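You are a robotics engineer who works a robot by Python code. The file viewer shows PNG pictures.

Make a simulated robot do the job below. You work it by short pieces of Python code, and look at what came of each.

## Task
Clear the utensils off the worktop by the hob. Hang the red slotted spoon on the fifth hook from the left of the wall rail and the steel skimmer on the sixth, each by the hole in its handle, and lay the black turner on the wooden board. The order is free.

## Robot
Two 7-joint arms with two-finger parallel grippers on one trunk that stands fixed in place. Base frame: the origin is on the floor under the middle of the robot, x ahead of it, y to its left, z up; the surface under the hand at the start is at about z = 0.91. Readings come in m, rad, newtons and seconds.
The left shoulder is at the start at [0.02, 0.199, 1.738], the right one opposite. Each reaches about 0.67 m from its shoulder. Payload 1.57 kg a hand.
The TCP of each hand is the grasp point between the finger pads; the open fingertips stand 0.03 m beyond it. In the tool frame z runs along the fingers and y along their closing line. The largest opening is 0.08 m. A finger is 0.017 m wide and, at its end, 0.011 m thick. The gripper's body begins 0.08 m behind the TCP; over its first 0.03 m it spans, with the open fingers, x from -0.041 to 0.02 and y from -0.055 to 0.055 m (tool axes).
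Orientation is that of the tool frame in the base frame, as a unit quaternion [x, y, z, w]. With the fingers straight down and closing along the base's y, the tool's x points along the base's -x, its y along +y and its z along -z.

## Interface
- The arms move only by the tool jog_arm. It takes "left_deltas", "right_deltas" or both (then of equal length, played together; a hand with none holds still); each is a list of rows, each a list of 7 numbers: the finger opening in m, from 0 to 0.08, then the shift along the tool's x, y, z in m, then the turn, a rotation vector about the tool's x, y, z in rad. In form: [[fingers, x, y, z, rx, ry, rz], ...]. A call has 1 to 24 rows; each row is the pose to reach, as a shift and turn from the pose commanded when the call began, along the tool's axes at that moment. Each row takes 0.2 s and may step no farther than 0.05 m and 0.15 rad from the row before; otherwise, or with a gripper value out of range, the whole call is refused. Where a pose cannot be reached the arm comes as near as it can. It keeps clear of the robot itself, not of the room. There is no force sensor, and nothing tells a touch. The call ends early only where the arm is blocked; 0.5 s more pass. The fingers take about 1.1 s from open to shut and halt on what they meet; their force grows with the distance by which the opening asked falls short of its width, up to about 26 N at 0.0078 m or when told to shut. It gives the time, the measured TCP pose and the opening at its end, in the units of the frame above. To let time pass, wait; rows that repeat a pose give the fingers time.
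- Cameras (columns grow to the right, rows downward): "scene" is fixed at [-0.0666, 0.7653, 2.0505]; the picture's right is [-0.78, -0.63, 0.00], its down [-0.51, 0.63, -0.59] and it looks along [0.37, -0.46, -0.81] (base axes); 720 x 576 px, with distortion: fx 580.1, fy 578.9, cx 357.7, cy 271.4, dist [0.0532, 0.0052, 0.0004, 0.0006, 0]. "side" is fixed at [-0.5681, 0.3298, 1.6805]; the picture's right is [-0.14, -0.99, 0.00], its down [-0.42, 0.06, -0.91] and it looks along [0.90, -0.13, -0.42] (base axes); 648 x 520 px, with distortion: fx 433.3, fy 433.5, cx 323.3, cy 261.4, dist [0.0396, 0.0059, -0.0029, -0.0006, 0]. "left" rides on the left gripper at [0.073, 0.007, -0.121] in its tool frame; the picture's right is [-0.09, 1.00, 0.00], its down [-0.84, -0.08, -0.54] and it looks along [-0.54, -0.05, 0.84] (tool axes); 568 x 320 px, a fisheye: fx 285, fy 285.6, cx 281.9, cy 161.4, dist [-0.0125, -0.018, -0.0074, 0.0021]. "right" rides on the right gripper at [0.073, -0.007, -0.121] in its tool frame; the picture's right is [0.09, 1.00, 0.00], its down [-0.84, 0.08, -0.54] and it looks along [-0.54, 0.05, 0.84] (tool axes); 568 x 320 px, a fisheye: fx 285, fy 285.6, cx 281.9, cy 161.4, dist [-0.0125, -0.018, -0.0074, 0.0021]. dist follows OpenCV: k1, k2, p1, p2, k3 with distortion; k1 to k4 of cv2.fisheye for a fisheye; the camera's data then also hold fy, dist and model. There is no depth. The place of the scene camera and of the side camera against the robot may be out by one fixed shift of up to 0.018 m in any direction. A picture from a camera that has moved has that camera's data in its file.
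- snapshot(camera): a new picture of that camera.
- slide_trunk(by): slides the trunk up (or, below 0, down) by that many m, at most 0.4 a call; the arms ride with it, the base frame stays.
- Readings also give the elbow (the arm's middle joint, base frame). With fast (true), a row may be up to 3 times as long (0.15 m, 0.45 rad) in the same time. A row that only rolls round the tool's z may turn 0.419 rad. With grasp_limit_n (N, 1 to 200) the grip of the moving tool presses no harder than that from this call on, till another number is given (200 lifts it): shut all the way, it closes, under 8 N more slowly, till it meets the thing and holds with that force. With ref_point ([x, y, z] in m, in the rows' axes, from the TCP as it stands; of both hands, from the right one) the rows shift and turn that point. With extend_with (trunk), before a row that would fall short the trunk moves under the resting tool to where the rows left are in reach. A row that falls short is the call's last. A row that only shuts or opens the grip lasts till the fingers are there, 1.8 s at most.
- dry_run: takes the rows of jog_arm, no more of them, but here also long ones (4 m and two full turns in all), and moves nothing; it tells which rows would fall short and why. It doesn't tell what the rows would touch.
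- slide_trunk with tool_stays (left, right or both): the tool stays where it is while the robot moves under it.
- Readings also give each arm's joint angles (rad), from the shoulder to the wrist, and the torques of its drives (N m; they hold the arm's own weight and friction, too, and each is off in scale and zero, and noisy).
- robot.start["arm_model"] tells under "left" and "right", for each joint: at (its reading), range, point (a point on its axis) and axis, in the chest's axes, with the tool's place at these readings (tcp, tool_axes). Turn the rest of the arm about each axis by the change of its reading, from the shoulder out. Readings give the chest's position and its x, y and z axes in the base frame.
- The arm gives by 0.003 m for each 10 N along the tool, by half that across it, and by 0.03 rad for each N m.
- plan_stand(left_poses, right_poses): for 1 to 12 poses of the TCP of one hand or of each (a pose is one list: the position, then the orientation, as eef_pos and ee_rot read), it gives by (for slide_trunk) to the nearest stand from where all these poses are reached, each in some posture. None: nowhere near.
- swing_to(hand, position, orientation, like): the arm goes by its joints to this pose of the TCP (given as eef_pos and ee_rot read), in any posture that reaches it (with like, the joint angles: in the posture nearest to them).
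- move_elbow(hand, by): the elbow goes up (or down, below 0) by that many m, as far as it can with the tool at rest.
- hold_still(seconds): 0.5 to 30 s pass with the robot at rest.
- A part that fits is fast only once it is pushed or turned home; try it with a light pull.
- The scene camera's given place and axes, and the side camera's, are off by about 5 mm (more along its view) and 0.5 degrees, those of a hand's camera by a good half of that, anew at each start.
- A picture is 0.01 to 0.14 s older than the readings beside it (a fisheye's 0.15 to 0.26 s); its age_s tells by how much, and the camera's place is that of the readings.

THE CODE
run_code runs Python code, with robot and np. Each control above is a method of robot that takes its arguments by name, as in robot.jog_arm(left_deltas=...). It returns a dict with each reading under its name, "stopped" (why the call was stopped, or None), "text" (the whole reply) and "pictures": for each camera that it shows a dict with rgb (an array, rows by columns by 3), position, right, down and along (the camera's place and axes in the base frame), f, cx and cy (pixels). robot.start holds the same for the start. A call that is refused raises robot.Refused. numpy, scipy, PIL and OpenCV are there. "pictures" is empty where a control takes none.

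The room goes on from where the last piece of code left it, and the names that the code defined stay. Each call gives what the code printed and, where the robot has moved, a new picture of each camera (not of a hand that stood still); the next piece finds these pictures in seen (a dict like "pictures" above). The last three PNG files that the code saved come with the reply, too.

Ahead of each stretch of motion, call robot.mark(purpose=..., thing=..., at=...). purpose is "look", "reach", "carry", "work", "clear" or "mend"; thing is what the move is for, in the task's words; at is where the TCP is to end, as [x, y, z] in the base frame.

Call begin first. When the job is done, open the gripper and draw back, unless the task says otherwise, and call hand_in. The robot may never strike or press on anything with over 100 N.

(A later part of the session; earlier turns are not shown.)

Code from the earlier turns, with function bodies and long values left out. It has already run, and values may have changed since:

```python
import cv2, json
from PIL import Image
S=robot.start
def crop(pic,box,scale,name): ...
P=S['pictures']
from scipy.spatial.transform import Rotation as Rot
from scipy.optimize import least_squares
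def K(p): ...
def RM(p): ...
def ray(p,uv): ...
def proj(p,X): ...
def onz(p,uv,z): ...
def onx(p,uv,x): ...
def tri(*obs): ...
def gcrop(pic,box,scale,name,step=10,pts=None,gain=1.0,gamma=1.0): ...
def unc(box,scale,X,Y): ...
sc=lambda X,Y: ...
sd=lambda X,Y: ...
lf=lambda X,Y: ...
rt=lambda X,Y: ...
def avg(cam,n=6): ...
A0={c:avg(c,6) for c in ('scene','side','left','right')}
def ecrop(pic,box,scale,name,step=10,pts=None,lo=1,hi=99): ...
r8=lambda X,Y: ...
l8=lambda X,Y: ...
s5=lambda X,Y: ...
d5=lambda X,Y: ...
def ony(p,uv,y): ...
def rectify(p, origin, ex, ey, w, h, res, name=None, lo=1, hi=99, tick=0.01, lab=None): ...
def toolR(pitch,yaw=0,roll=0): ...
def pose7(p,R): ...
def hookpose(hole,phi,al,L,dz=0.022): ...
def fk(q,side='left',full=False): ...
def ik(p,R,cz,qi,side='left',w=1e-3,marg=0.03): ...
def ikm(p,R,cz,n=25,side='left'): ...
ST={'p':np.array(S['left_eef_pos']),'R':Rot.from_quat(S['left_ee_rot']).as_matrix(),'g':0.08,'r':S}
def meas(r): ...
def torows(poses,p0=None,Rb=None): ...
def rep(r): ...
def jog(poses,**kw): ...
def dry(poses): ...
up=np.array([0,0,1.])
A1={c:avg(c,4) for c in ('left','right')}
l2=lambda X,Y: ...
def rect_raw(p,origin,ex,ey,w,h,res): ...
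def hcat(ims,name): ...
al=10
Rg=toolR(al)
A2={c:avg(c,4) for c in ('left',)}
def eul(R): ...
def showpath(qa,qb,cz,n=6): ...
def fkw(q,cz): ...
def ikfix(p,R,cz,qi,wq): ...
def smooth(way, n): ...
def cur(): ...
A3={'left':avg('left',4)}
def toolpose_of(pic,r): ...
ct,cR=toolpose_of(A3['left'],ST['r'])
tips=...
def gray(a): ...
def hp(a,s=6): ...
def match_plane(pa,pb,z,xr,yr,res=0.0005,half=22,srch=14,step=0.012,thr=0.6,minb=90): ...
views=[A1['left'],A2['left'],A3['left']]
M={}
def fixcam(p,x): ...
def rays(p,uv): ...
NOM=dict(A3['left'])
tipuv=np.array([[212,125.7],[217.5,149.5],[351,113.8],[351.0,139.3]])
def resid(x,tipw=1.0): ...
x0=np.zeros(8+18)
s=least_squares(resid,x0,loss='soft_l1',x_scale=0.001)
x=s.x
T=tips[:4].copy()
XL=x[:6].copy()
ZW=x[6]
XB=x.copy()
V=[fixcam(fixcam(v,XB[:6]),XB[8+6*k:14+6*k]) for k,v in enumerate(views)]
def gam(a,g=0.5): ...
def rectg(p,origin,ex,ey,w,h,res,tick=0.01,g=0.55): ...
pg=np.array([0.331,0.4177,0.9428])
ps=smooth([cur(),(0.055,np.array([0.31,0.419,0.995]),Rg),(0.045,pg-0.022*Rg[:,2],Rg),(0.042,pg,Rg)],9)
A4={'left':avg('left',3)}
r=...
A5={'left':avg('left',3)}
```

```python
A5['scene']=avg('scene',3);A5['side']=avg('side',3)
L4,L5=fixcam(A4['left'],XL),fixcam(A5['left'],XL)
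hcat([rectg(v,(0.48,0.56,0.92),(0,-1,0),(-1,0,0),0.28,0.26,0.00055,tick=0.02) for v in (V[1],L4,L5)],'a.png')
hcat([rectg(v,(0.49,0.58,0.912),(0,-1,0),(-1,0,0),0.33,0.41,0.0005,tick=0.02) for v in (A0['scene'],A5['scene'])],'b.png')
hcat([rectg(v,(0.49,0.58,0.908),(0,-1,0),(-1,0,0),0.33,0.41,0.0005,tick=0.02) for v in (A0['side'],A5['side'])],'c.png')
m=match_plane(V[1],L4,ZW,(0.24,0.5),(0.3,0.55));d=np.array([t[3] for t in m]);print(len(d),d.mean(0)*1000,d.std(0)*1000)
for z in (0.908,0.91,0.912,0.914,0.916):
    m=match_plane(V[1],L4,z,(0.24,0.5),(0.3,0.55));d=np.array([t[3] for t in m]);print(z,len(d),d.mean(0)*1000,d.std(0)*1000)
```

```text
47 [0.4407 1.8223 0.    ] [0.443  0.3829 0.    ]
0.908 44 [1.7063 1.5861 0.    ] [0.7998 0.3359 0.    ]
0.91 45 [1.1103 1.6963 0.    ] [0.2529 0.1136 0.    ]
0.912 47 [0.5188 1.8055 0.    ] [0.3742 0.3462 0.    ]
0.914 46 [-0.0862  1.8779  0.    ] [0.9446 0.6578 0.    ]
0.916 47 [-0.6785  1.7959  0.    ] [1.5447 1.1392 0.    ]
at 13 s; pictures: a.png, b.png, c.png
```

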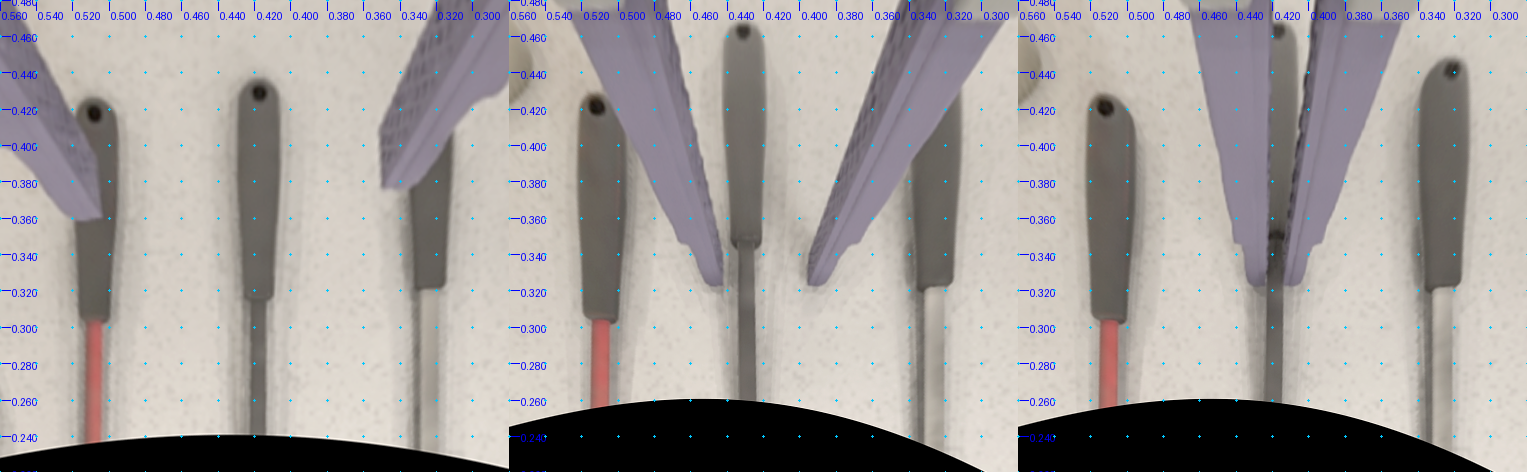

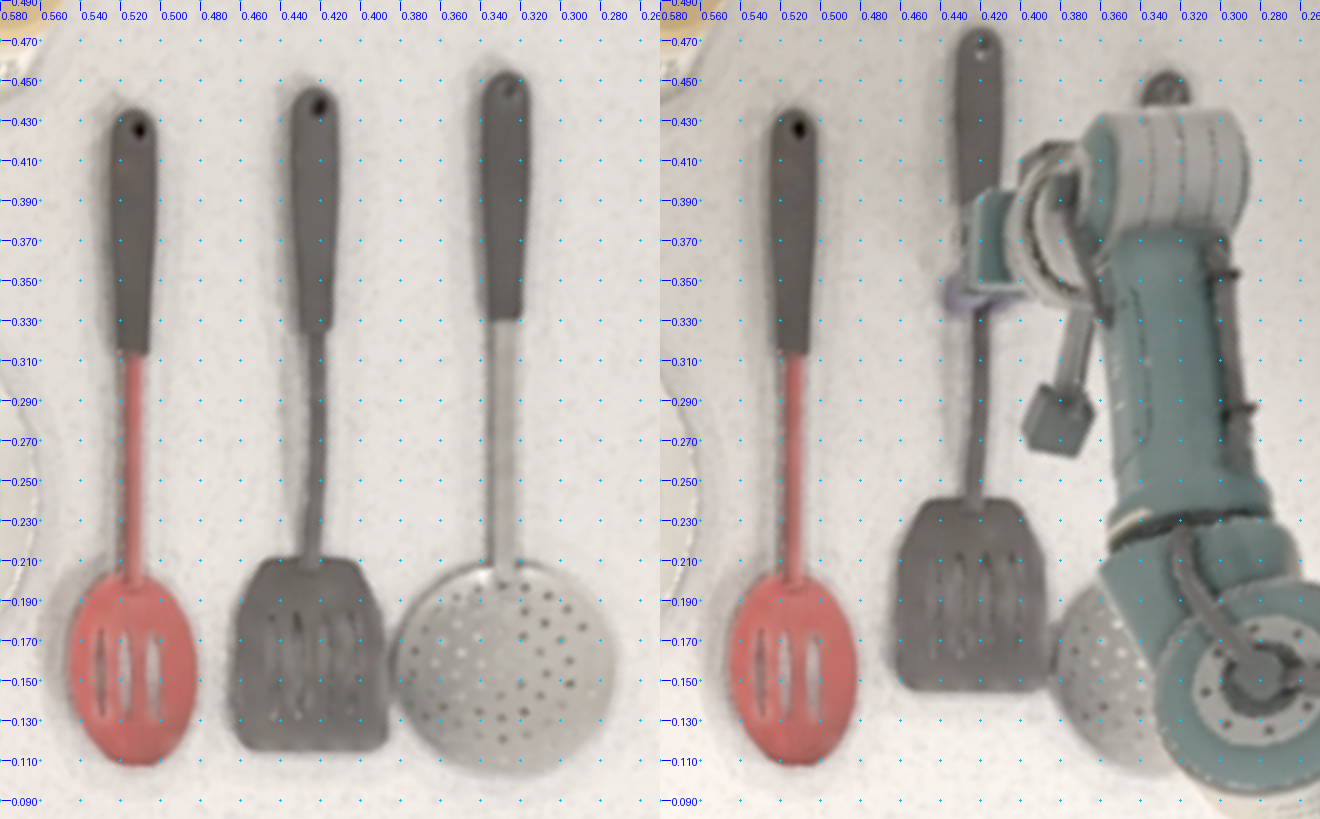

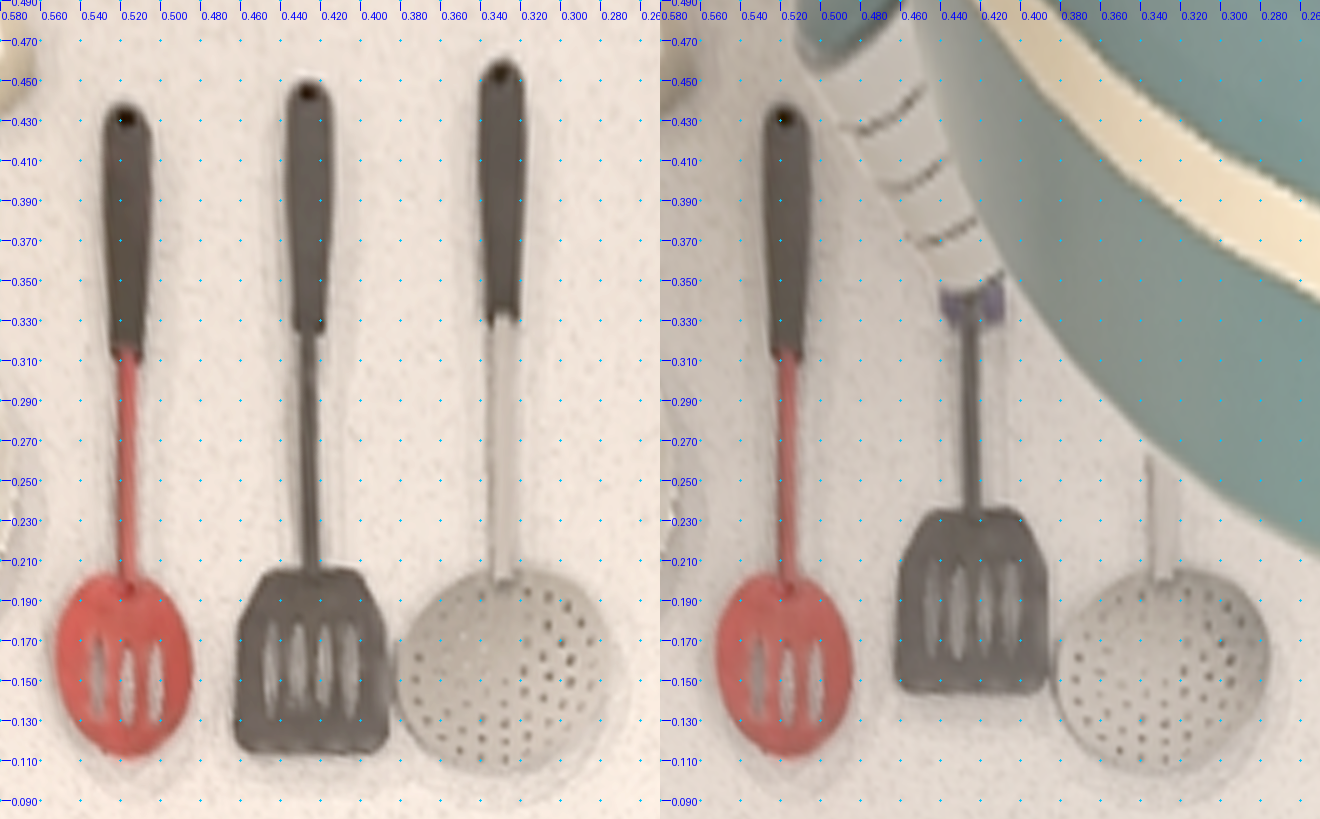

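```python
for z in (0.924,0.927,0.93,0.933):
    m=match_plane(fixcam(A0['left'],XL),V[0],z,(0.18,0.53),(-0.06,0.2),res=0.001,half=20,srch=8,minb=50);d=np.array([t[3] for t in m]);print(z,len(d),d.mean(0)*1000,d.std(0)*1000)
def qsim(ps,cz=None,q=None):
    q=np.array(ST['r']['left_joint angles']) if q is None else q; cz=ST['r']['chest position'][2] if cz is None else cz
    Q=[q]
    for g,p,R in ps:
        q,e=ik(p,R,cz,q,w=3e-3); Q.append(q)
    Q=np.array(Q);print('max joint speed',(np.abs(np.diff(Q,axis=0)).max(0)/0.2).round(2),'end',Q[-1].round(2),'err',round(e,4));return Q
Rb=toolR(al,-8.0);pb=np.array([0.376,0.097,0.9428+0.019])
ST['g']=0.0
way=[cur(),(0,pg+0.035*up,Rg),(0,pg+[0.005,-0.03,0.07],Rg),(0,pb+[-0.006,0.05,0.05],toolR(al,-7)),(0,pb+0.022*up,Rb)]
ps=smooth(way,22);qsim(ps);r=dry(ps+[(0,pb,Rb)])
if 'every row' in r['text']:
    robot.mark(purpose="carry",thing="black turner",at=[float(v) for v in pb])
    r=jog(ps)
    A6={'left':avg('left',3),'right':avg('right',3)}
    hcat([Image.fromarray(gam(a['left']['rgb'],0.6)).crop((190,0,380,290)).resize((684,1044),Image.BICUBIC) for a in (A5,A6)],'a.png')
```

```text
0.924 398 [-1.1299 -1.9672  0.    ] [1.007  0.8664 0.    ]
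0.927 397 [-1.7412 -0.6798  0.    ] [0.8693 0.652  0.    ]
0.93 394 [-2.3003  0.5973  0.    ] [0.8138 0.4351 0.    ]
0.933 388 [-2.8832  1.9033  0.    ] [0.7397 0.3164 0.    ]
max joint speed [0.18 0.31 0.22 0.4  0.2  0.27 0.34] end [ 0.64  0.28 -0.81  1.55  0.54 -1.67  0.64] err 0.0
every row is in reach
t 18.0 stopped None p [0.3749 0.097  0.9833] eul(roll,-pitch,yaw) [ -0.02 -10.01  -7.71] gap 0.0082 cz 1.337
   q [0.634, 0.281, -0.813, 1.559, 0.534, -1.669, 0.642] tau [7.37, -0.16, 2.97, 2.77, 0.03, 0.23, -0.13] elbow [0.1728, 0.2477, 1.1584]
   cmd-meas [1.1 0.  0.5] mm [ 0.02  0.   -0.29] deg
at 18 s; pictures: scene, left, side, a.png
```

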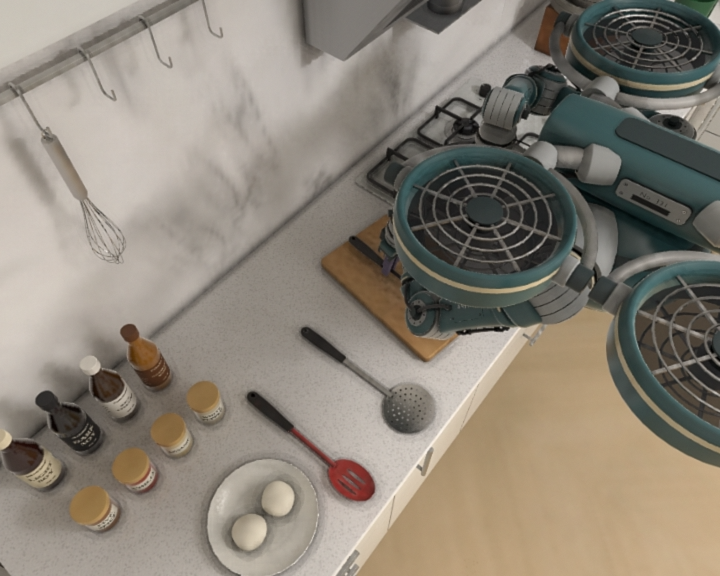

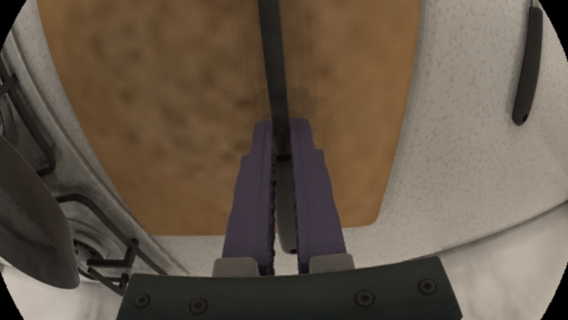

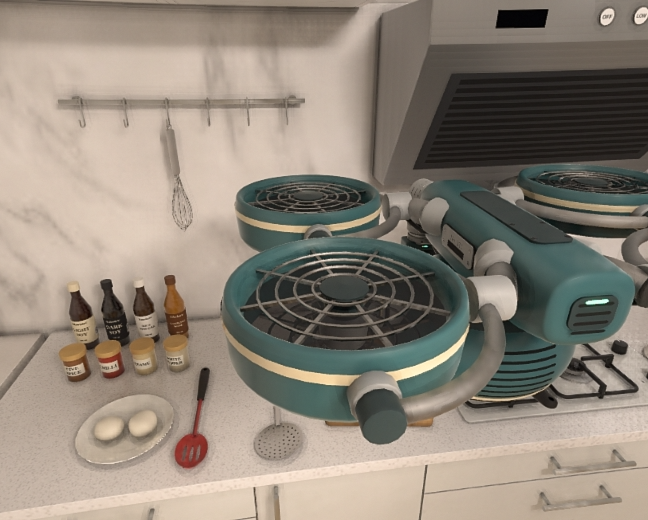

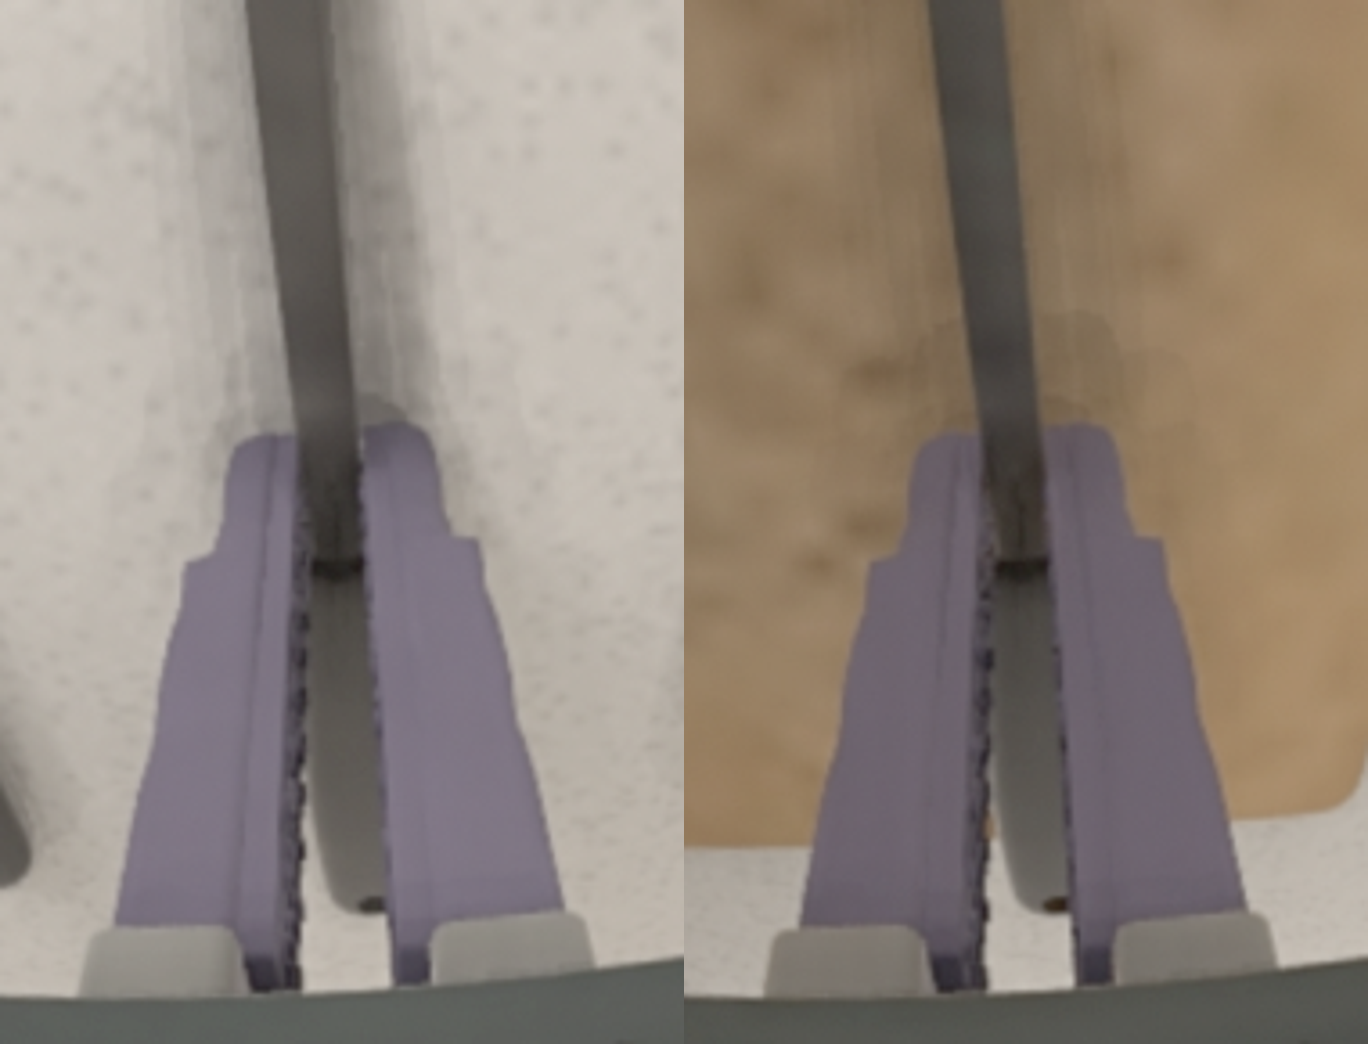

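```python
L6=fixcam(A6['left'],XL)
for z in (0.926,0.929,0.932,0.935):
    m=match_plane(V[0],L6,z,(0.26,0.5),(-0.06,0.2),res=0.001,half=16,srch=10,minb=35);d=np.array([t[3] for t in m]);print(z,len(d),np.median(d,0)*1000,d.std(0)*1000)
print('far edge',[onz(L6,uv,0.930) for uv in ((215,235),(350,227))])
print('handle end',onz(L6,(291,253),0.9833-0.9425+0.924))
hcat([rectg(v,(0.58,0.26,0.95),(0,-1,0),(-1,0,0),0.40,0.47,0.0008,tick=0.05) for v in (A6['right'],)],'a.png')
```

```text
0.926 126 [1.8085 2.401  0.    ] [0.8915 1.1314 0.    ]
0.929 129 [1.4447 1.2927 0.    ] [1.0683 1.1654 0.    ]
0.932 129 [1.0462 0.1793 0.    ] [1.2084 1.2201 0.    ]
0.935 126 [ 0.6685 -0.9278  0.    ] [1.2412 1.4955 0.    ]
far edge [array([ 0.5108, -0.0052,  0.93  ]), array([0.5312, 0.1322, 0.93  ])]
handle end [0.5034 0.0752 0.9648]
at 18 s; pictures: a.png
```

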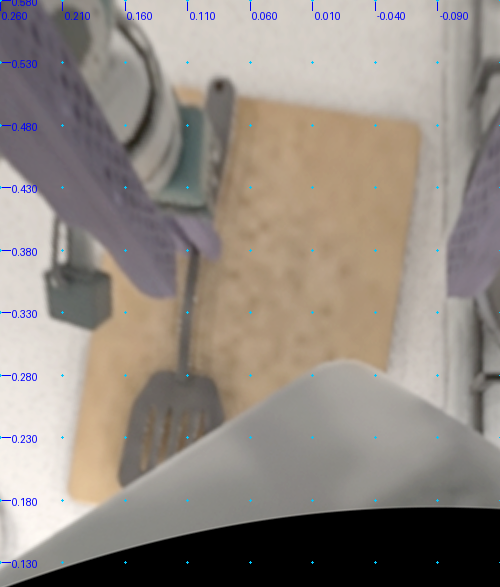

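```python
pb=np.array([0.378,0.097,0.9628])
robot.mark(purpose="carry",thing="black turner",at=[float(v) for v in pb])
r=jog(smooth([cur(),(0,pb,Rb)],4))
robot.mark(purpose="clear",thing="black turner",at=[float(v) for v in pb+0.05*up])
r=jog([(0.05,pb,Rb)])
psk=np.array([0.343,0.3238,0.9425])
presk=psk-0.04*Rg[:,2]
way=[cur(),(0.05,pb+0.03*up,Rb),(0.05,pb+[-0.008,0.04,0.055],toolR(al,-7)),(0.05,presk+[0,-0.035,0.025],toolR(al,-1)),(0.05,presk,Rg)]
ps=smooth(way,16);qsim(ps)
robot.mark(purpose="reach",thing="steel skimmer",at=[float(v) for v in psk])
r=jog(ps)
A7={'left':avg('left',4),'right':avg('right',3)}
L7=fixcam(A7['left'],XL)
hcat([rectg(L7,(0.46,0.36,z),(0,-1,0),(-1,0,0),0.07,0.17,0.00018) for z in (0.92,0.926)],'a.png')
```

```text
t 19.1 stopped None p [0.3783 0.0963 0.9632] eul(roll,-pitch,yaw) [ 0.09 -9.88 -7.72] gap 0.0082 cz 1.3372
   q [0.62, 0.267, -0.826, 1.482, 0.517, -1.597, 0.62] tau [6.31, -0.56, 1.84, 1.66, -0.08, 0.09, -0.05] elbow [0.1729, 0.2438, 1.1571]
   cmd-meas [-0.3  0.7 -0.4] mm [-0.11 -0.1  -0.3 ] deg
t 20.0 stopped None p [0.3776 0.097  0.963 ] eul(roll,-pitch,yaw) [ 0.09 -9.88 -7.72] gap 0.0498 cz 1.337
   q [0.62, 0.265, -0.827, 1.477, 0.517, -1.593, 0.618] tau [6.3, -0.69, 2.21, 2.38, 0.09, 0.16, -0.08] elbow [0.1729, 0.2438, 1.1571]
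   cmd-meas [ 0.4  0.  -0.2] mm [-0.11 -0.1  -0.3 ] deg
max joint speed [0.24 0.35 0.23 0.35 0.17 0.23 0.18] end [ 0.27  0.9  -0.38  1.72  0.87 -1.46  0.35] err 0.0
t 23.8 stopped None p [0.3355 0.325  0.982 ] eul(roll,-pitch,yaw) [-0.34 -9.98 -0.09] gap 0.0498 cz 1.3374
   q [0.269, 0.915, -0.391, 1.714, 0.885, -1.445, 0.351] tau [4.67, 4.99, 3.75, 1.93, -0.11, 0.09, -0.02] elbow [0.0842, 0.3814, 1.1937]
   cmd-meas [ 0.5541 -1.2    -0.1077] mm [ 0.33 -0.02  0.14] deg
at 24 s; pictures: scene, left, side, a.png
```

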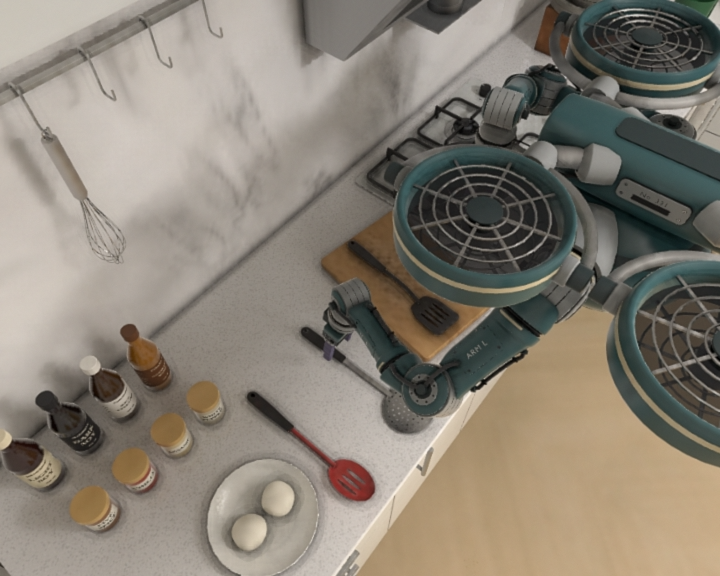

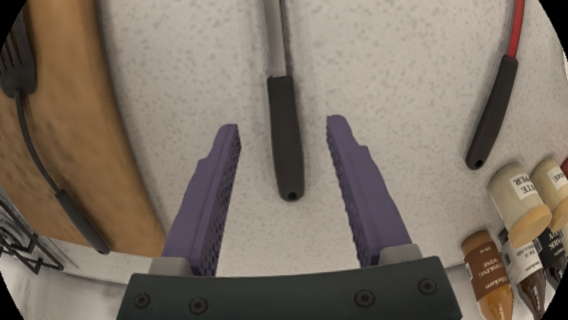

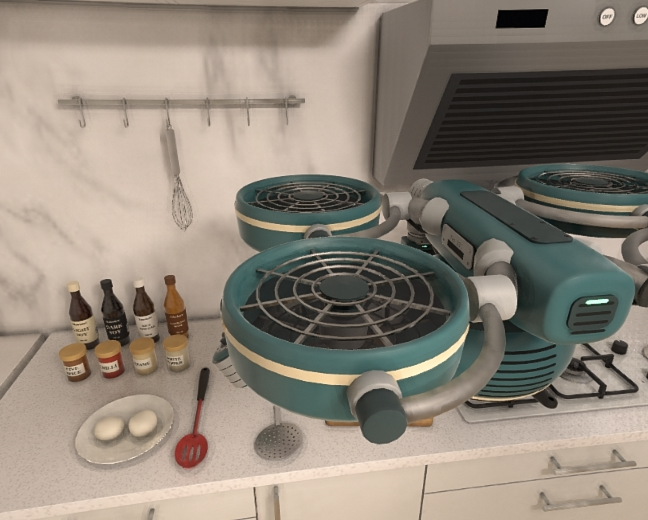

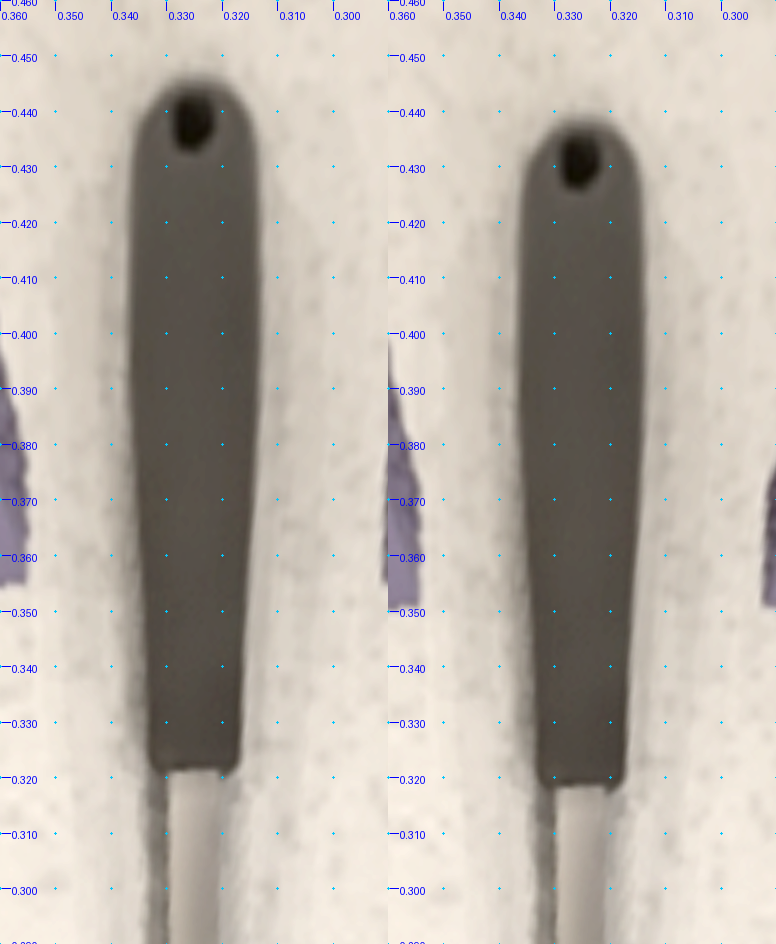

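```python
HT=np.array([-0.087,0,0.034])  # rough hole place in the tool frame
def hp_(hole,phi,HT=None,yaw=0,roll=0):
    HT=globals()['HT'] if HT is None else HT
    R=toolR(phi+al,yaw,roll); return (0.0,np.array(hole)-R@HT,R)
def seq(y):
    return [hp_((0.56,y,1.50),20),hp_((0.60,y,1.56),20),hp_((0.619,y,1.56),20),hp_((0.621,y,1.535),20)]+[hp_((0.625+0.002*i,y,1.526),30+i*11.5) for i in range(6)]
for y in (0.252,0.352):
  for czh in (1.53,1.56,1.59,1.62):
    sh=(1.337-czh)*up
    ps=[(0,psk,Rg),(0,psk+0.08*up,Rg)]+[(g,p+sh,R) for g,p,R in seq(y)]
    r=robot.dry_run(left_deltas=torows(ps));print(y,czh,r['text'][:200])
y=0.252;czh=1.57;sh=(1.337-czh)*up
ps=smooth([cur(),(0,psk,Rg)],3)+smooth([(0,psk,Rg),(0,psk+0.08*up,Rg),(0,seq(y)[0][1]+sh,seq(y)[0][2])],12)+[(g,p+sh,R) for g,p,R in seq(y)[1:]]
print(qsim(ps).round(2))
```

```text
0.252 1.53 left hand would fall short: row 4, 5, 6 (row 4: the arm would meet the robot's body; short by 0.054 m and 0.0 rad; another posture of the arm reaches the last pose; with extend_with the robot looks fo
0.252 1.56 left hand would fall short: row 4, 5 (row 4: the arm would meet the robot's body; short by 0.023 m and 0.0 rad; another posture of the arm reaches the last pose; with extend_with the robot looks for a
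0.252 1.59 every row is in reach
0.252 1.62 every row is in reach
0.352 1.53 left hand would fall short: row 4, 5, 6, 7 (row 4: the arm would meet the robot's body; short by 0.048 m and 0.0 rad; another posture of the arm reaches the last pose; with extend_with the robot looks
0.352 1.56 left hand would fall short: row 4, 5, 6 (row 4: the arm would meet the robot's body; short by 0.02 m and 0.0 rad; another posture of the arm reaches the last pose; with extend_with the robot looks for
0.352 1.59 every row is in reach
0.352 1.62 every row is in reach
max joint speed [1.59 1.15 1.19 2.3  1.29 2.2  0.88] end [ 0.65  0.22 -0.13  1.09 -0.19 -0.02  0.44] err 0.0001
[[ 0.27  0.92 -0.39  1.71  0.88 -1.44  0.35]
 [ 0.27  0.89 -0.41  1.67  0.86 -1.42  0.34]
 [ 0.28  0.85 -0.43  1.61  0.83 -1.37  0.32]
 [ 0.29  0.83 -0.45  1.56  0.81 -1.34  0.3 ]
 [ 0.29  0.86 -0.43  1.62  0.84 -1.4   0.32]
 [ 0.31  0.9  -0.4   1.7   0.88 -1.48  0.35]
 [ 0.35  0.94 -0.37  1.77  0.93 -1.56  0.38]
 [ 0.41  0.96 -0.35  1.83  0.98 -1.65  0.41]
 [ 0.49  0.97 -0.33  1.86  1.02 -1.74  0.43]
 [ 0.61  0.94 -0.34  1.87  1.04 -1.83  0.45]
 [ 0.74  0.9  -0.36  1.85  1.03 -1.9   0.47]
 [ 0.87  0.84 -0.39  1.81  1.01 -1.95  0.48]
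 [ 0.98  0.78 -0.43  1.76  0.97 -1.96  0.48]
 [ 1.08  0.72 -0.47  1.7   0.92 -1.96  0.47]
 [ 1.15  0.66 -0.5   1.64  0.88 -1.93  0.46]
 [ 1.2   0.62 -0.52  1.59  0.84 -1.91  0.45]
 [ 1.52  0.47 -0.6   1.13  0.78 -1.87  0.28]
 [ 1.58  0.41 -0.63  0.93  0.75 -1.78  0.2 ]
 [ 1.5   0.43 -0.62  1.01  0.75 -1.75  0.23]
 [ 1.27  0.54 -0.58  1.33  0.71 -1.61  0.34]
 [ 1.06  0.61 -0.54  1.53  0.62 -1.39  0.42]
 [ 0.88  0.63 -0.51  1.61  0.46 -1.12  0.49]
 [ 0.73  0.59 -0.47  1.57  0.24 -0.81  0.55]
 [ 0.64  0.45 -0.37  1.41 -0.02 -0.46  0.59]
 [ 0.65  0.22 -0.13  1.09 -0.19 -0.02  0.44]]
at 24 s; pictures: scene, side
```

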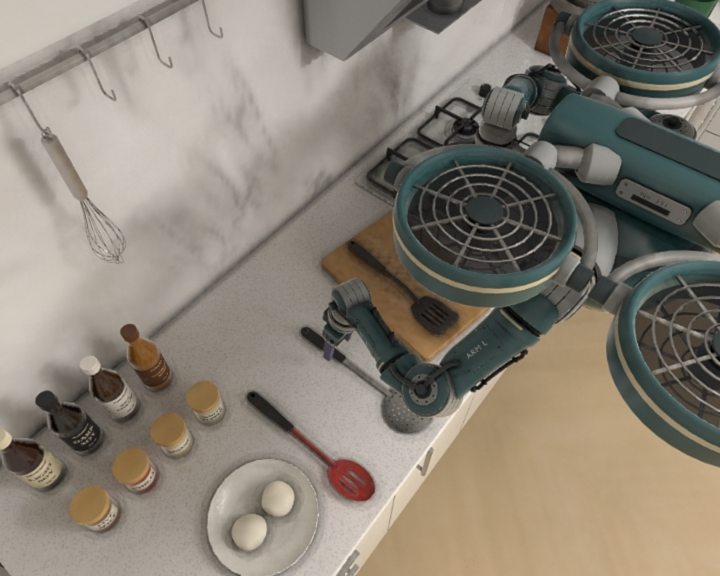

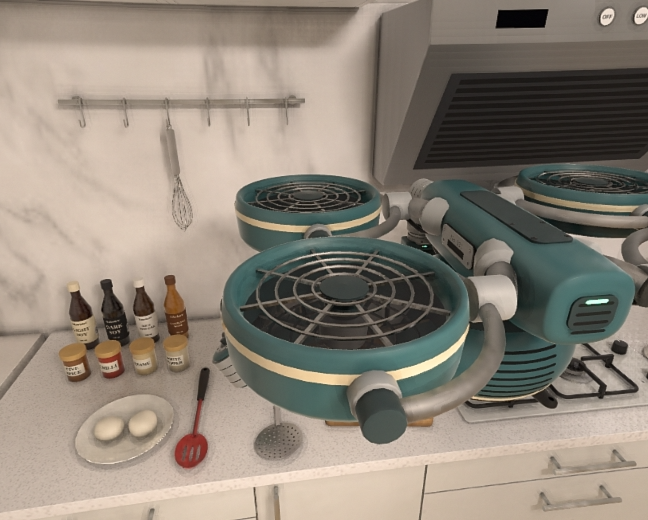

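```python
psk=np.array([0.3435,0.3240,0.9412])
ps=smooth([cur(),(0.042,psk,Rg)],6)
r=jog(ps)
A8={'left':avg('left',4)};r8_=r
ok=r['stopped'] is None and np.linalg.norm(meas(r)[0]-psk)<0.003
if ok: r=jog([(0.0,psk,Rg)])
A9={'left':avg('left',4),'right':avg('right',3),'scene':avg('scene',4)};r9_=r
hcat([Image.fromarray(gam(a['left']['rgb'],0.6)).crop((220,60,350,260)).resize((650,1000),Image.BICUBIC) for a in (A8,A9)],'a.png')
```

```text
t 25.7 stopped None p [0.3439 0.3243 0.9405] eul(roll,-pitch,yaw) [ 0.13 -9.98 -0.13] gap 0.046 cz 1.3374
   q [0.286, 0.824, -0.45, 1.548, 0.81, -1.335, 0.288] tau [4.7, 4.53, 3.25, 1.11, -0.14, 0.31, -0.13] elbow [0.0937, 0.3655, 1.1777]
   cmd-meas [-0.4 -0.3  0.7] mm [-0.12 -0.02  0.1 ] deg
t 26.5 stopped None p [0.3438 0.3242 0.9405] eul(roll,-pitch,yaw) [ 0.13 -9.98 -0.13] gap 0.02 cz 1.3374
   q [0.286, 0.824, -0.45, 1.548, 0.812, -1.335, 0.286] tau [5.33, 5.03, 3.36, 1.95, -0.06, 0.15, -0.01] elbow [0.0937, 0.3655, 1.1777]
   cmd-meas [-0.3 -0.2  0.7] mm [-0.12 -0.02  0.1 ] deg
at 27 s; pictures: scene, left, side, a.png
```

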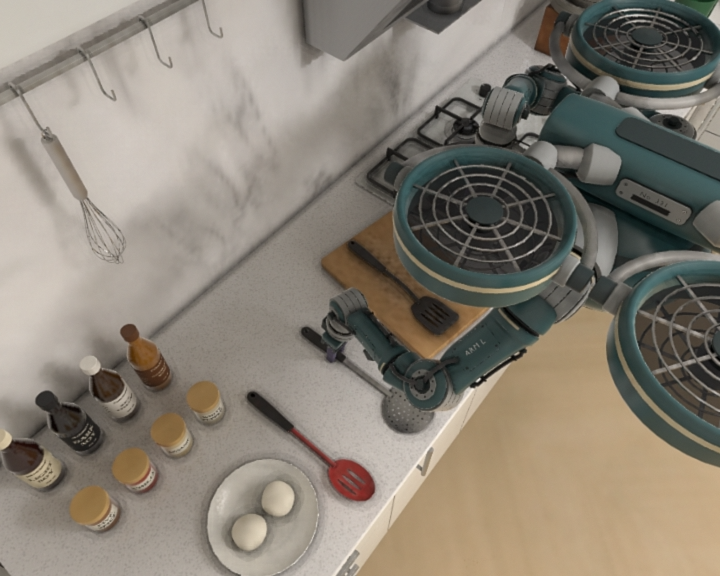

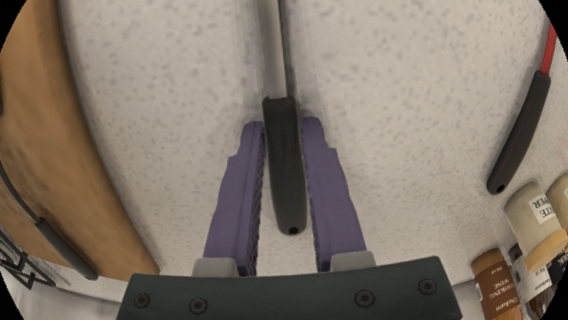

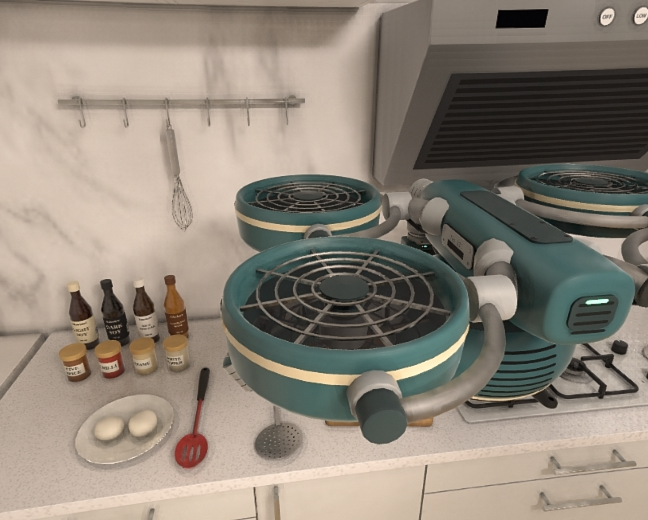

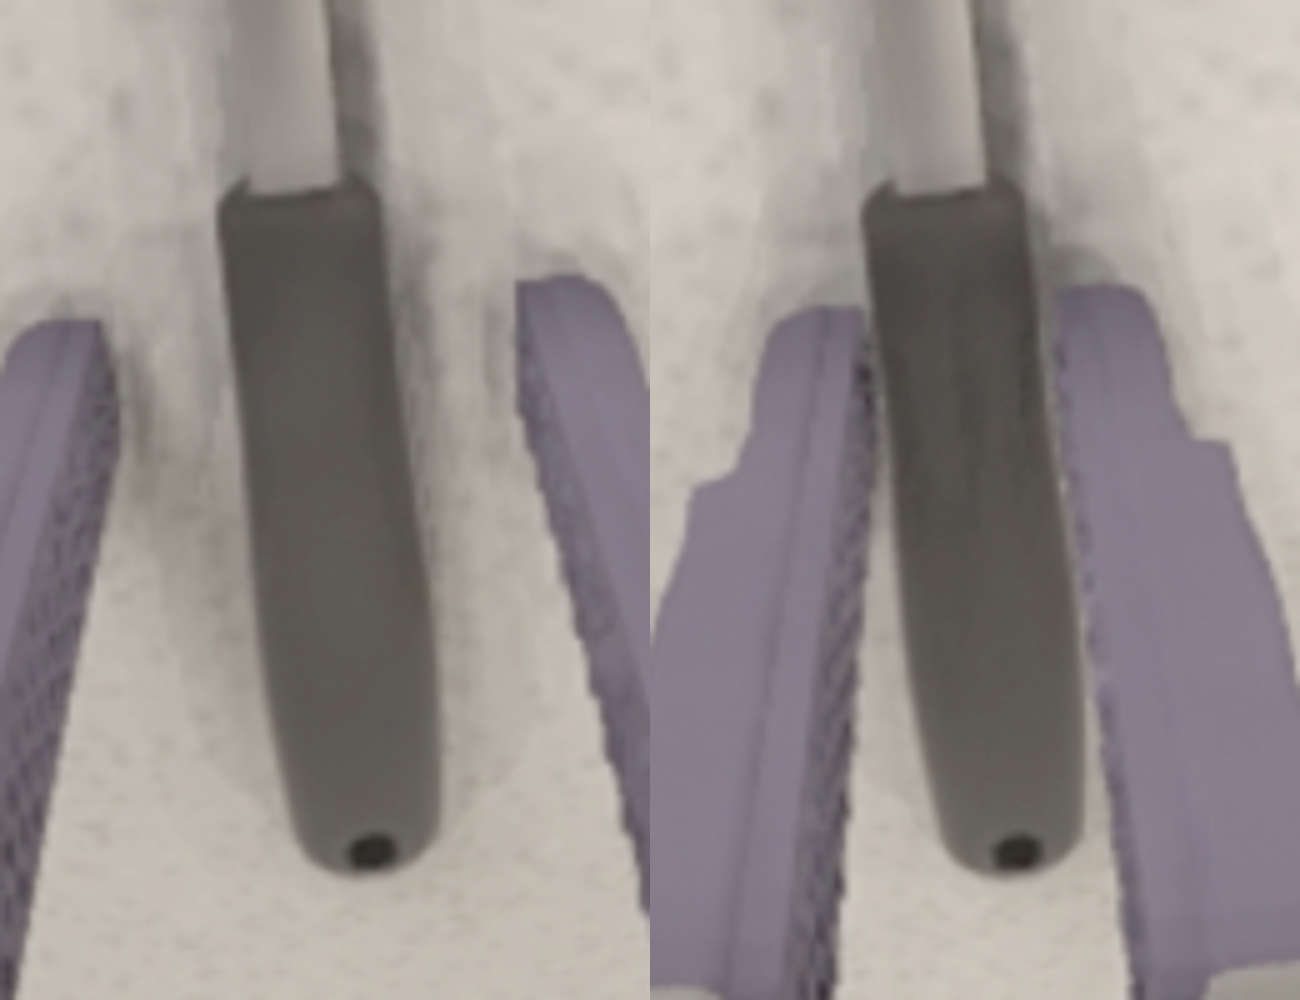

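```python
def blob(p,uv,r=7):
    g=gray(p['rgb']);u,v=int(round(uv[0])),int(round(uv[1]))
    s=cv2.resize(g[v-r:v+r+1,u-r:u+r+1],None,fx=8,fy=8,interpolation=cv2.INTER_CUBIC)
    yy,xx=np.mgrid[:s.shape[0],:s.shape[1]];c=s.shape[0]/2
    near=np.hypot(xx-c,yy-c)<8*r*0.7
    mn=s[near].min(); iy,ix=np.unravel_index(np.argmin(np.where(near,s,1e9)),s.shape)
    ring=s[(s<np.percentile(s,45))]; lvl=np.percentile(ring,75); th=(mn+lvl)/2
    n,lab=cv2.connectedComponents((s<th).astype(np.uint8));m=lab==lab[iy,ix]
    return np.array([u-r+(xx[m].mean()+.5)/8-.5,v-r+(yy[m].mean()+.5)/8-.5]),(np.ptp(xx[m])+1)/8,(np.ptp(yy[m])+1)/8
L8,L9=fixcam(A8['left'],XL),fixcam(A9['left'],XL)
def align(ref,p,xr,yr,z=0.911):
    m=match_plane(ref,p,z,xr,yr,minb=70)
    Xa=np.array([t[2] for t in m]);ub=np.array([t[1] for t in m])
    f=lambda x:np.r_[((proj(fixcam(p,x),Xa)-ub)/0.4).ravel(),x[:3]/0.001,x[3:]/0.004]
    s=least_squares(f,np.zeros(6),loss='soft_l1',x_scale=0.001);print(len(m),(s.x*1000).round(2),np.sqrt(np.mean(s.fun**2)).round(2));return fixcam(p,s.x)
Hs=np.array([0.432,0.324,0.925]);obs=[]
for nm,p in (('V0',V[0]),('V2',V[2]),('L5',L5),('L7',L7),('L8',L8),('R1',A1['right']),('R7',A7['right'])):
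    try: pa=p if nm=='L8' else align(L7 if nm[0]=='R' else L8,p,(0.26,0.58),(0.22,0.46))
    except Exception as ex: print(nm,ex);pa=p
    b=blob(pa,proj(pa,Hs),7 if nm[0]=='L' else 5);o,d=ray(pa,b[0]);print(nm,b,onz(pa,b[0],0.925),d, 'width',b[1]*np.linalg.norm(Hs-o)/285)
    obs.append((nm,pa,b[0]))
print(tri(*[(p,u) for n,p,u in obs if n in('V2','L5','L7','L8')]))
print(tri(*[(p,u) for n,p,u in obs if n!='V0']))
hcat([rectg(p,(0.455,0.345,0.925),(0,-1,0),(-1,0,0),0.04,0.05,0.0002) for n,p,u in obs],'a.png')
hcat([rectg(p,(0.345,0.345,0.921),(0,-1,0),(-1,0,0),0.04,0.05,0.0002) for n,p,u in obs],'b.png')
```

```text
90 [ 1.13 -0.99 -0.65 -1.33  1.56 -0.38] 0.33
V0 (array([243.8956, 157.3797]), np.float64(2.875), np.float64(3.25)) [0.4332 0.325  0.925 ] [ 0.5113 -0.1755 -0.8413] width 0.004689559633390646
82 [ 1.59 -0.93 -0.19 -0.01  0.65 -0.72] 1.12
V2 (array([214.6342, 210.3915]), np.float64(4.625), np.float64(4.125)) [0.4316 0.3253 0.925 ] [ 0.7499 -0.2932 -0.5931] width 0.0057732025628771675
55 [-0.77 -0.57 -1.3   0.4   2.2   0.76] 0.26
L5 (array([184.5369, 242.178 ]), np.float64(7.75), np.float64(4.75)) [0.4322 0.325  0.925 ] [ 0.7799 -0.3935 -0.4867] width 0.006860478338313074
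153 [ 0.76  0.2  -1.8   1.65 -2.88 -1.01] 2.6
L7 (array([292.0835, 195.5061]), np.float64(8.0), np.float64(6.875)) [0.4318 0.3256 0.925 ] [ 0.7617 -0.0274 -0.6474] width 0.0070552557618753856
L8 (array([293.9508, 229.8976]), np.float64(9.125), np.float64(6.5)) [0.4323 0.3256 0.925 ] [ 0.8349 -0.0245 -0.5498] width 0.00705968786105752
49 [ 2.66  0.26  1.5  -2.53 -0.98 -0.85] 0.46
R1 (array([434.3172, 169.3703]), np.float64(2.5), np.float64(3.0)) [0.4314 0.3257 0.925 ] [ 0.4415  0.5533 -0.7064] width 0.005185911709183642
58 [ 3.99 -0.16  2.17 -3.05 -4.75 -1.06] 0.52
R7 (array([434.3703, 169.9039]), np.float64(2.5), np.float64(2.75)) [0.4313 0.325  0.925 ] [ 0.4439  0.5505 -0.707 ] width 0.005167639607391185
(array([0.4308, 0.3256, 0.9258]), [0.0002, 0.0001, 0.0, 0.0001])
(array([0.4314, 0.3254, 0.9253]), [0.0001, 0.0002, 0.0002, 0.0003, 0.0002, 0.0005])
at 27 s; pictures: a.png, b.png
```

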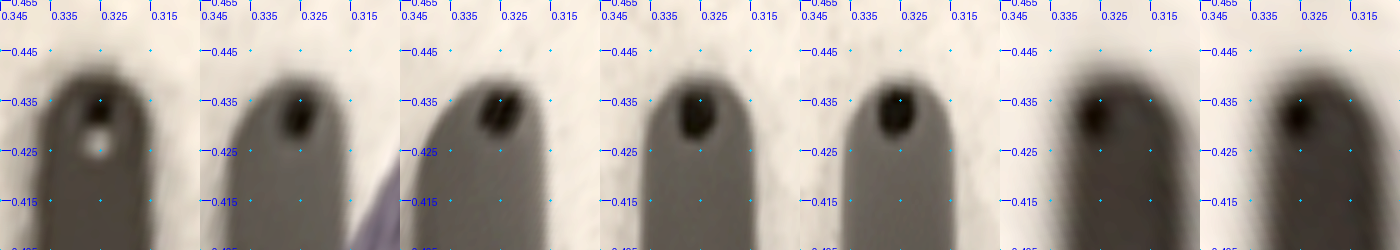

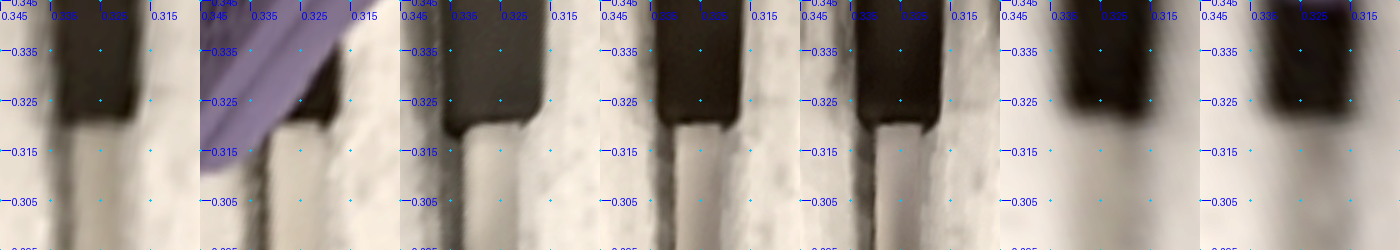

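```python
Htop=np.array([0.4314,0.3254,0.9253])
p9,R9=meas(r9_)
print('tool',R9.T@(Htop-p9),'cam',RM(L8).T@(Htop-L8['position']),blob(L9,(293,230)))
gcrop(A5['side'],(0,0,420,130),3.3,'a.png',step=20,gamma=0.7)
gcrop(A9['scene'],(0,0,360,130),3.8,'b.png',step=20,gamma=0.9)
for x in (0.34,0.36,0.38,0.40,0.42,0.45):
    print(x,onx(A9['scene'],(0,68.5),x),onx(A9['scene'],(137,0),x),onx(A5['side'],(100,3),x),onx(A5['side'],(300,5),x))
```

```text
tool [-0.0836  0.0013  0.0302] cam [0.009  0.052  0.2134] (array([293.0816, 230.0568]), np.float64(9.0), np.float64(6.375))
0.34 [0.34   0.6484 1.8066] [0.34   0.5343 1.8066] [0.34   0.5802 1.7583] [0.34   0.2427 1.7645]
0.36 [0.36   0.6426 1.7946] [0.36   0.5229 1.7946] [0.36   0.5858 1.7601] [0.36   0.2408 1.7664]
0.38 [0.38   0.6369 1.7826] [0.38   0.5116 1.7826] [0.38   0.5913 1.7618] [0.38   0.2389 1.7682]
0.4 [0.4    0.6311 1.7706] [0.4    0.5002 1.7706] [0.4    0.5968 1.7635] [0.4    0.237  1.7701]
0.42 [0.42   0.6254 1.7586] [0.42   0.4889 1.7586] [0.42   0.6023 1.7652] [0.42   0.235  1.7719]
0.45 [0.45   0.6168 1.7406] [0.45   0.4718 1.7406] [0.45   0.6106 1.7678] [0.45   0.2322 1.7747]
at 27 s; pictures: a.png, b.png
```

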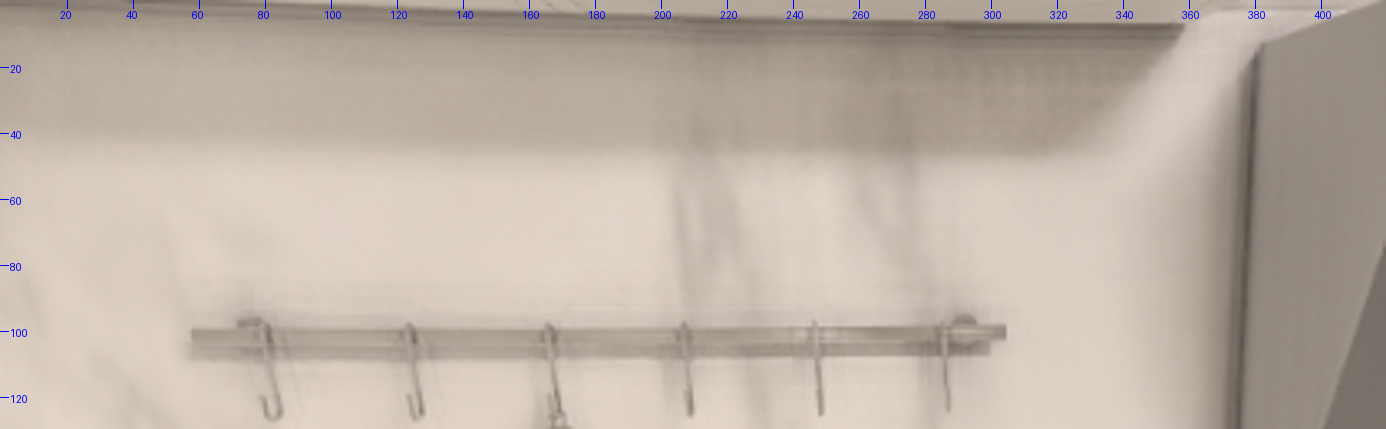

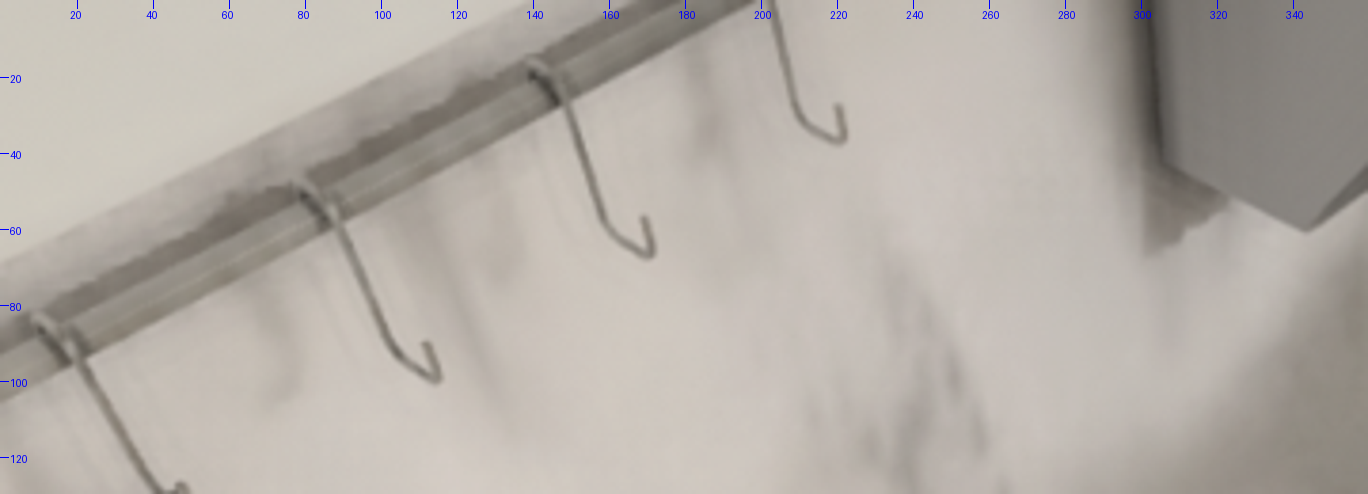

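```python
SH=np.array([0.008,0.004,-0.008])
wc=np.array([0.2717,0.4006,1.406])
ang=np.linspace(0,2*np.pi,24)
for c in ('side','scene'):
    o,d=A1[c]['position'],wc+SH-A1[c]['position'];d=d/np.linalg.norm(d);a=np.cross(d,up);a/=np.linalg.norm(a);b=np.cross(d,a)
    uv=np.vstack([proj(A1[c],wc+SH+rr*(np.outer(np.cos(ang),a)+np.outer(np.sin(ang),b))) for rr in (0.03,0.04,0.05)])
    u,v=proj(A1[c],wc+SH).astype(int)
    gcrop(A1[c],(u-60,v-50,u+60,v+70),7,c+'.png',pts=uv,gamma=0.7)
```

```text
at 27 s; pictures: side.png, scene.png
```

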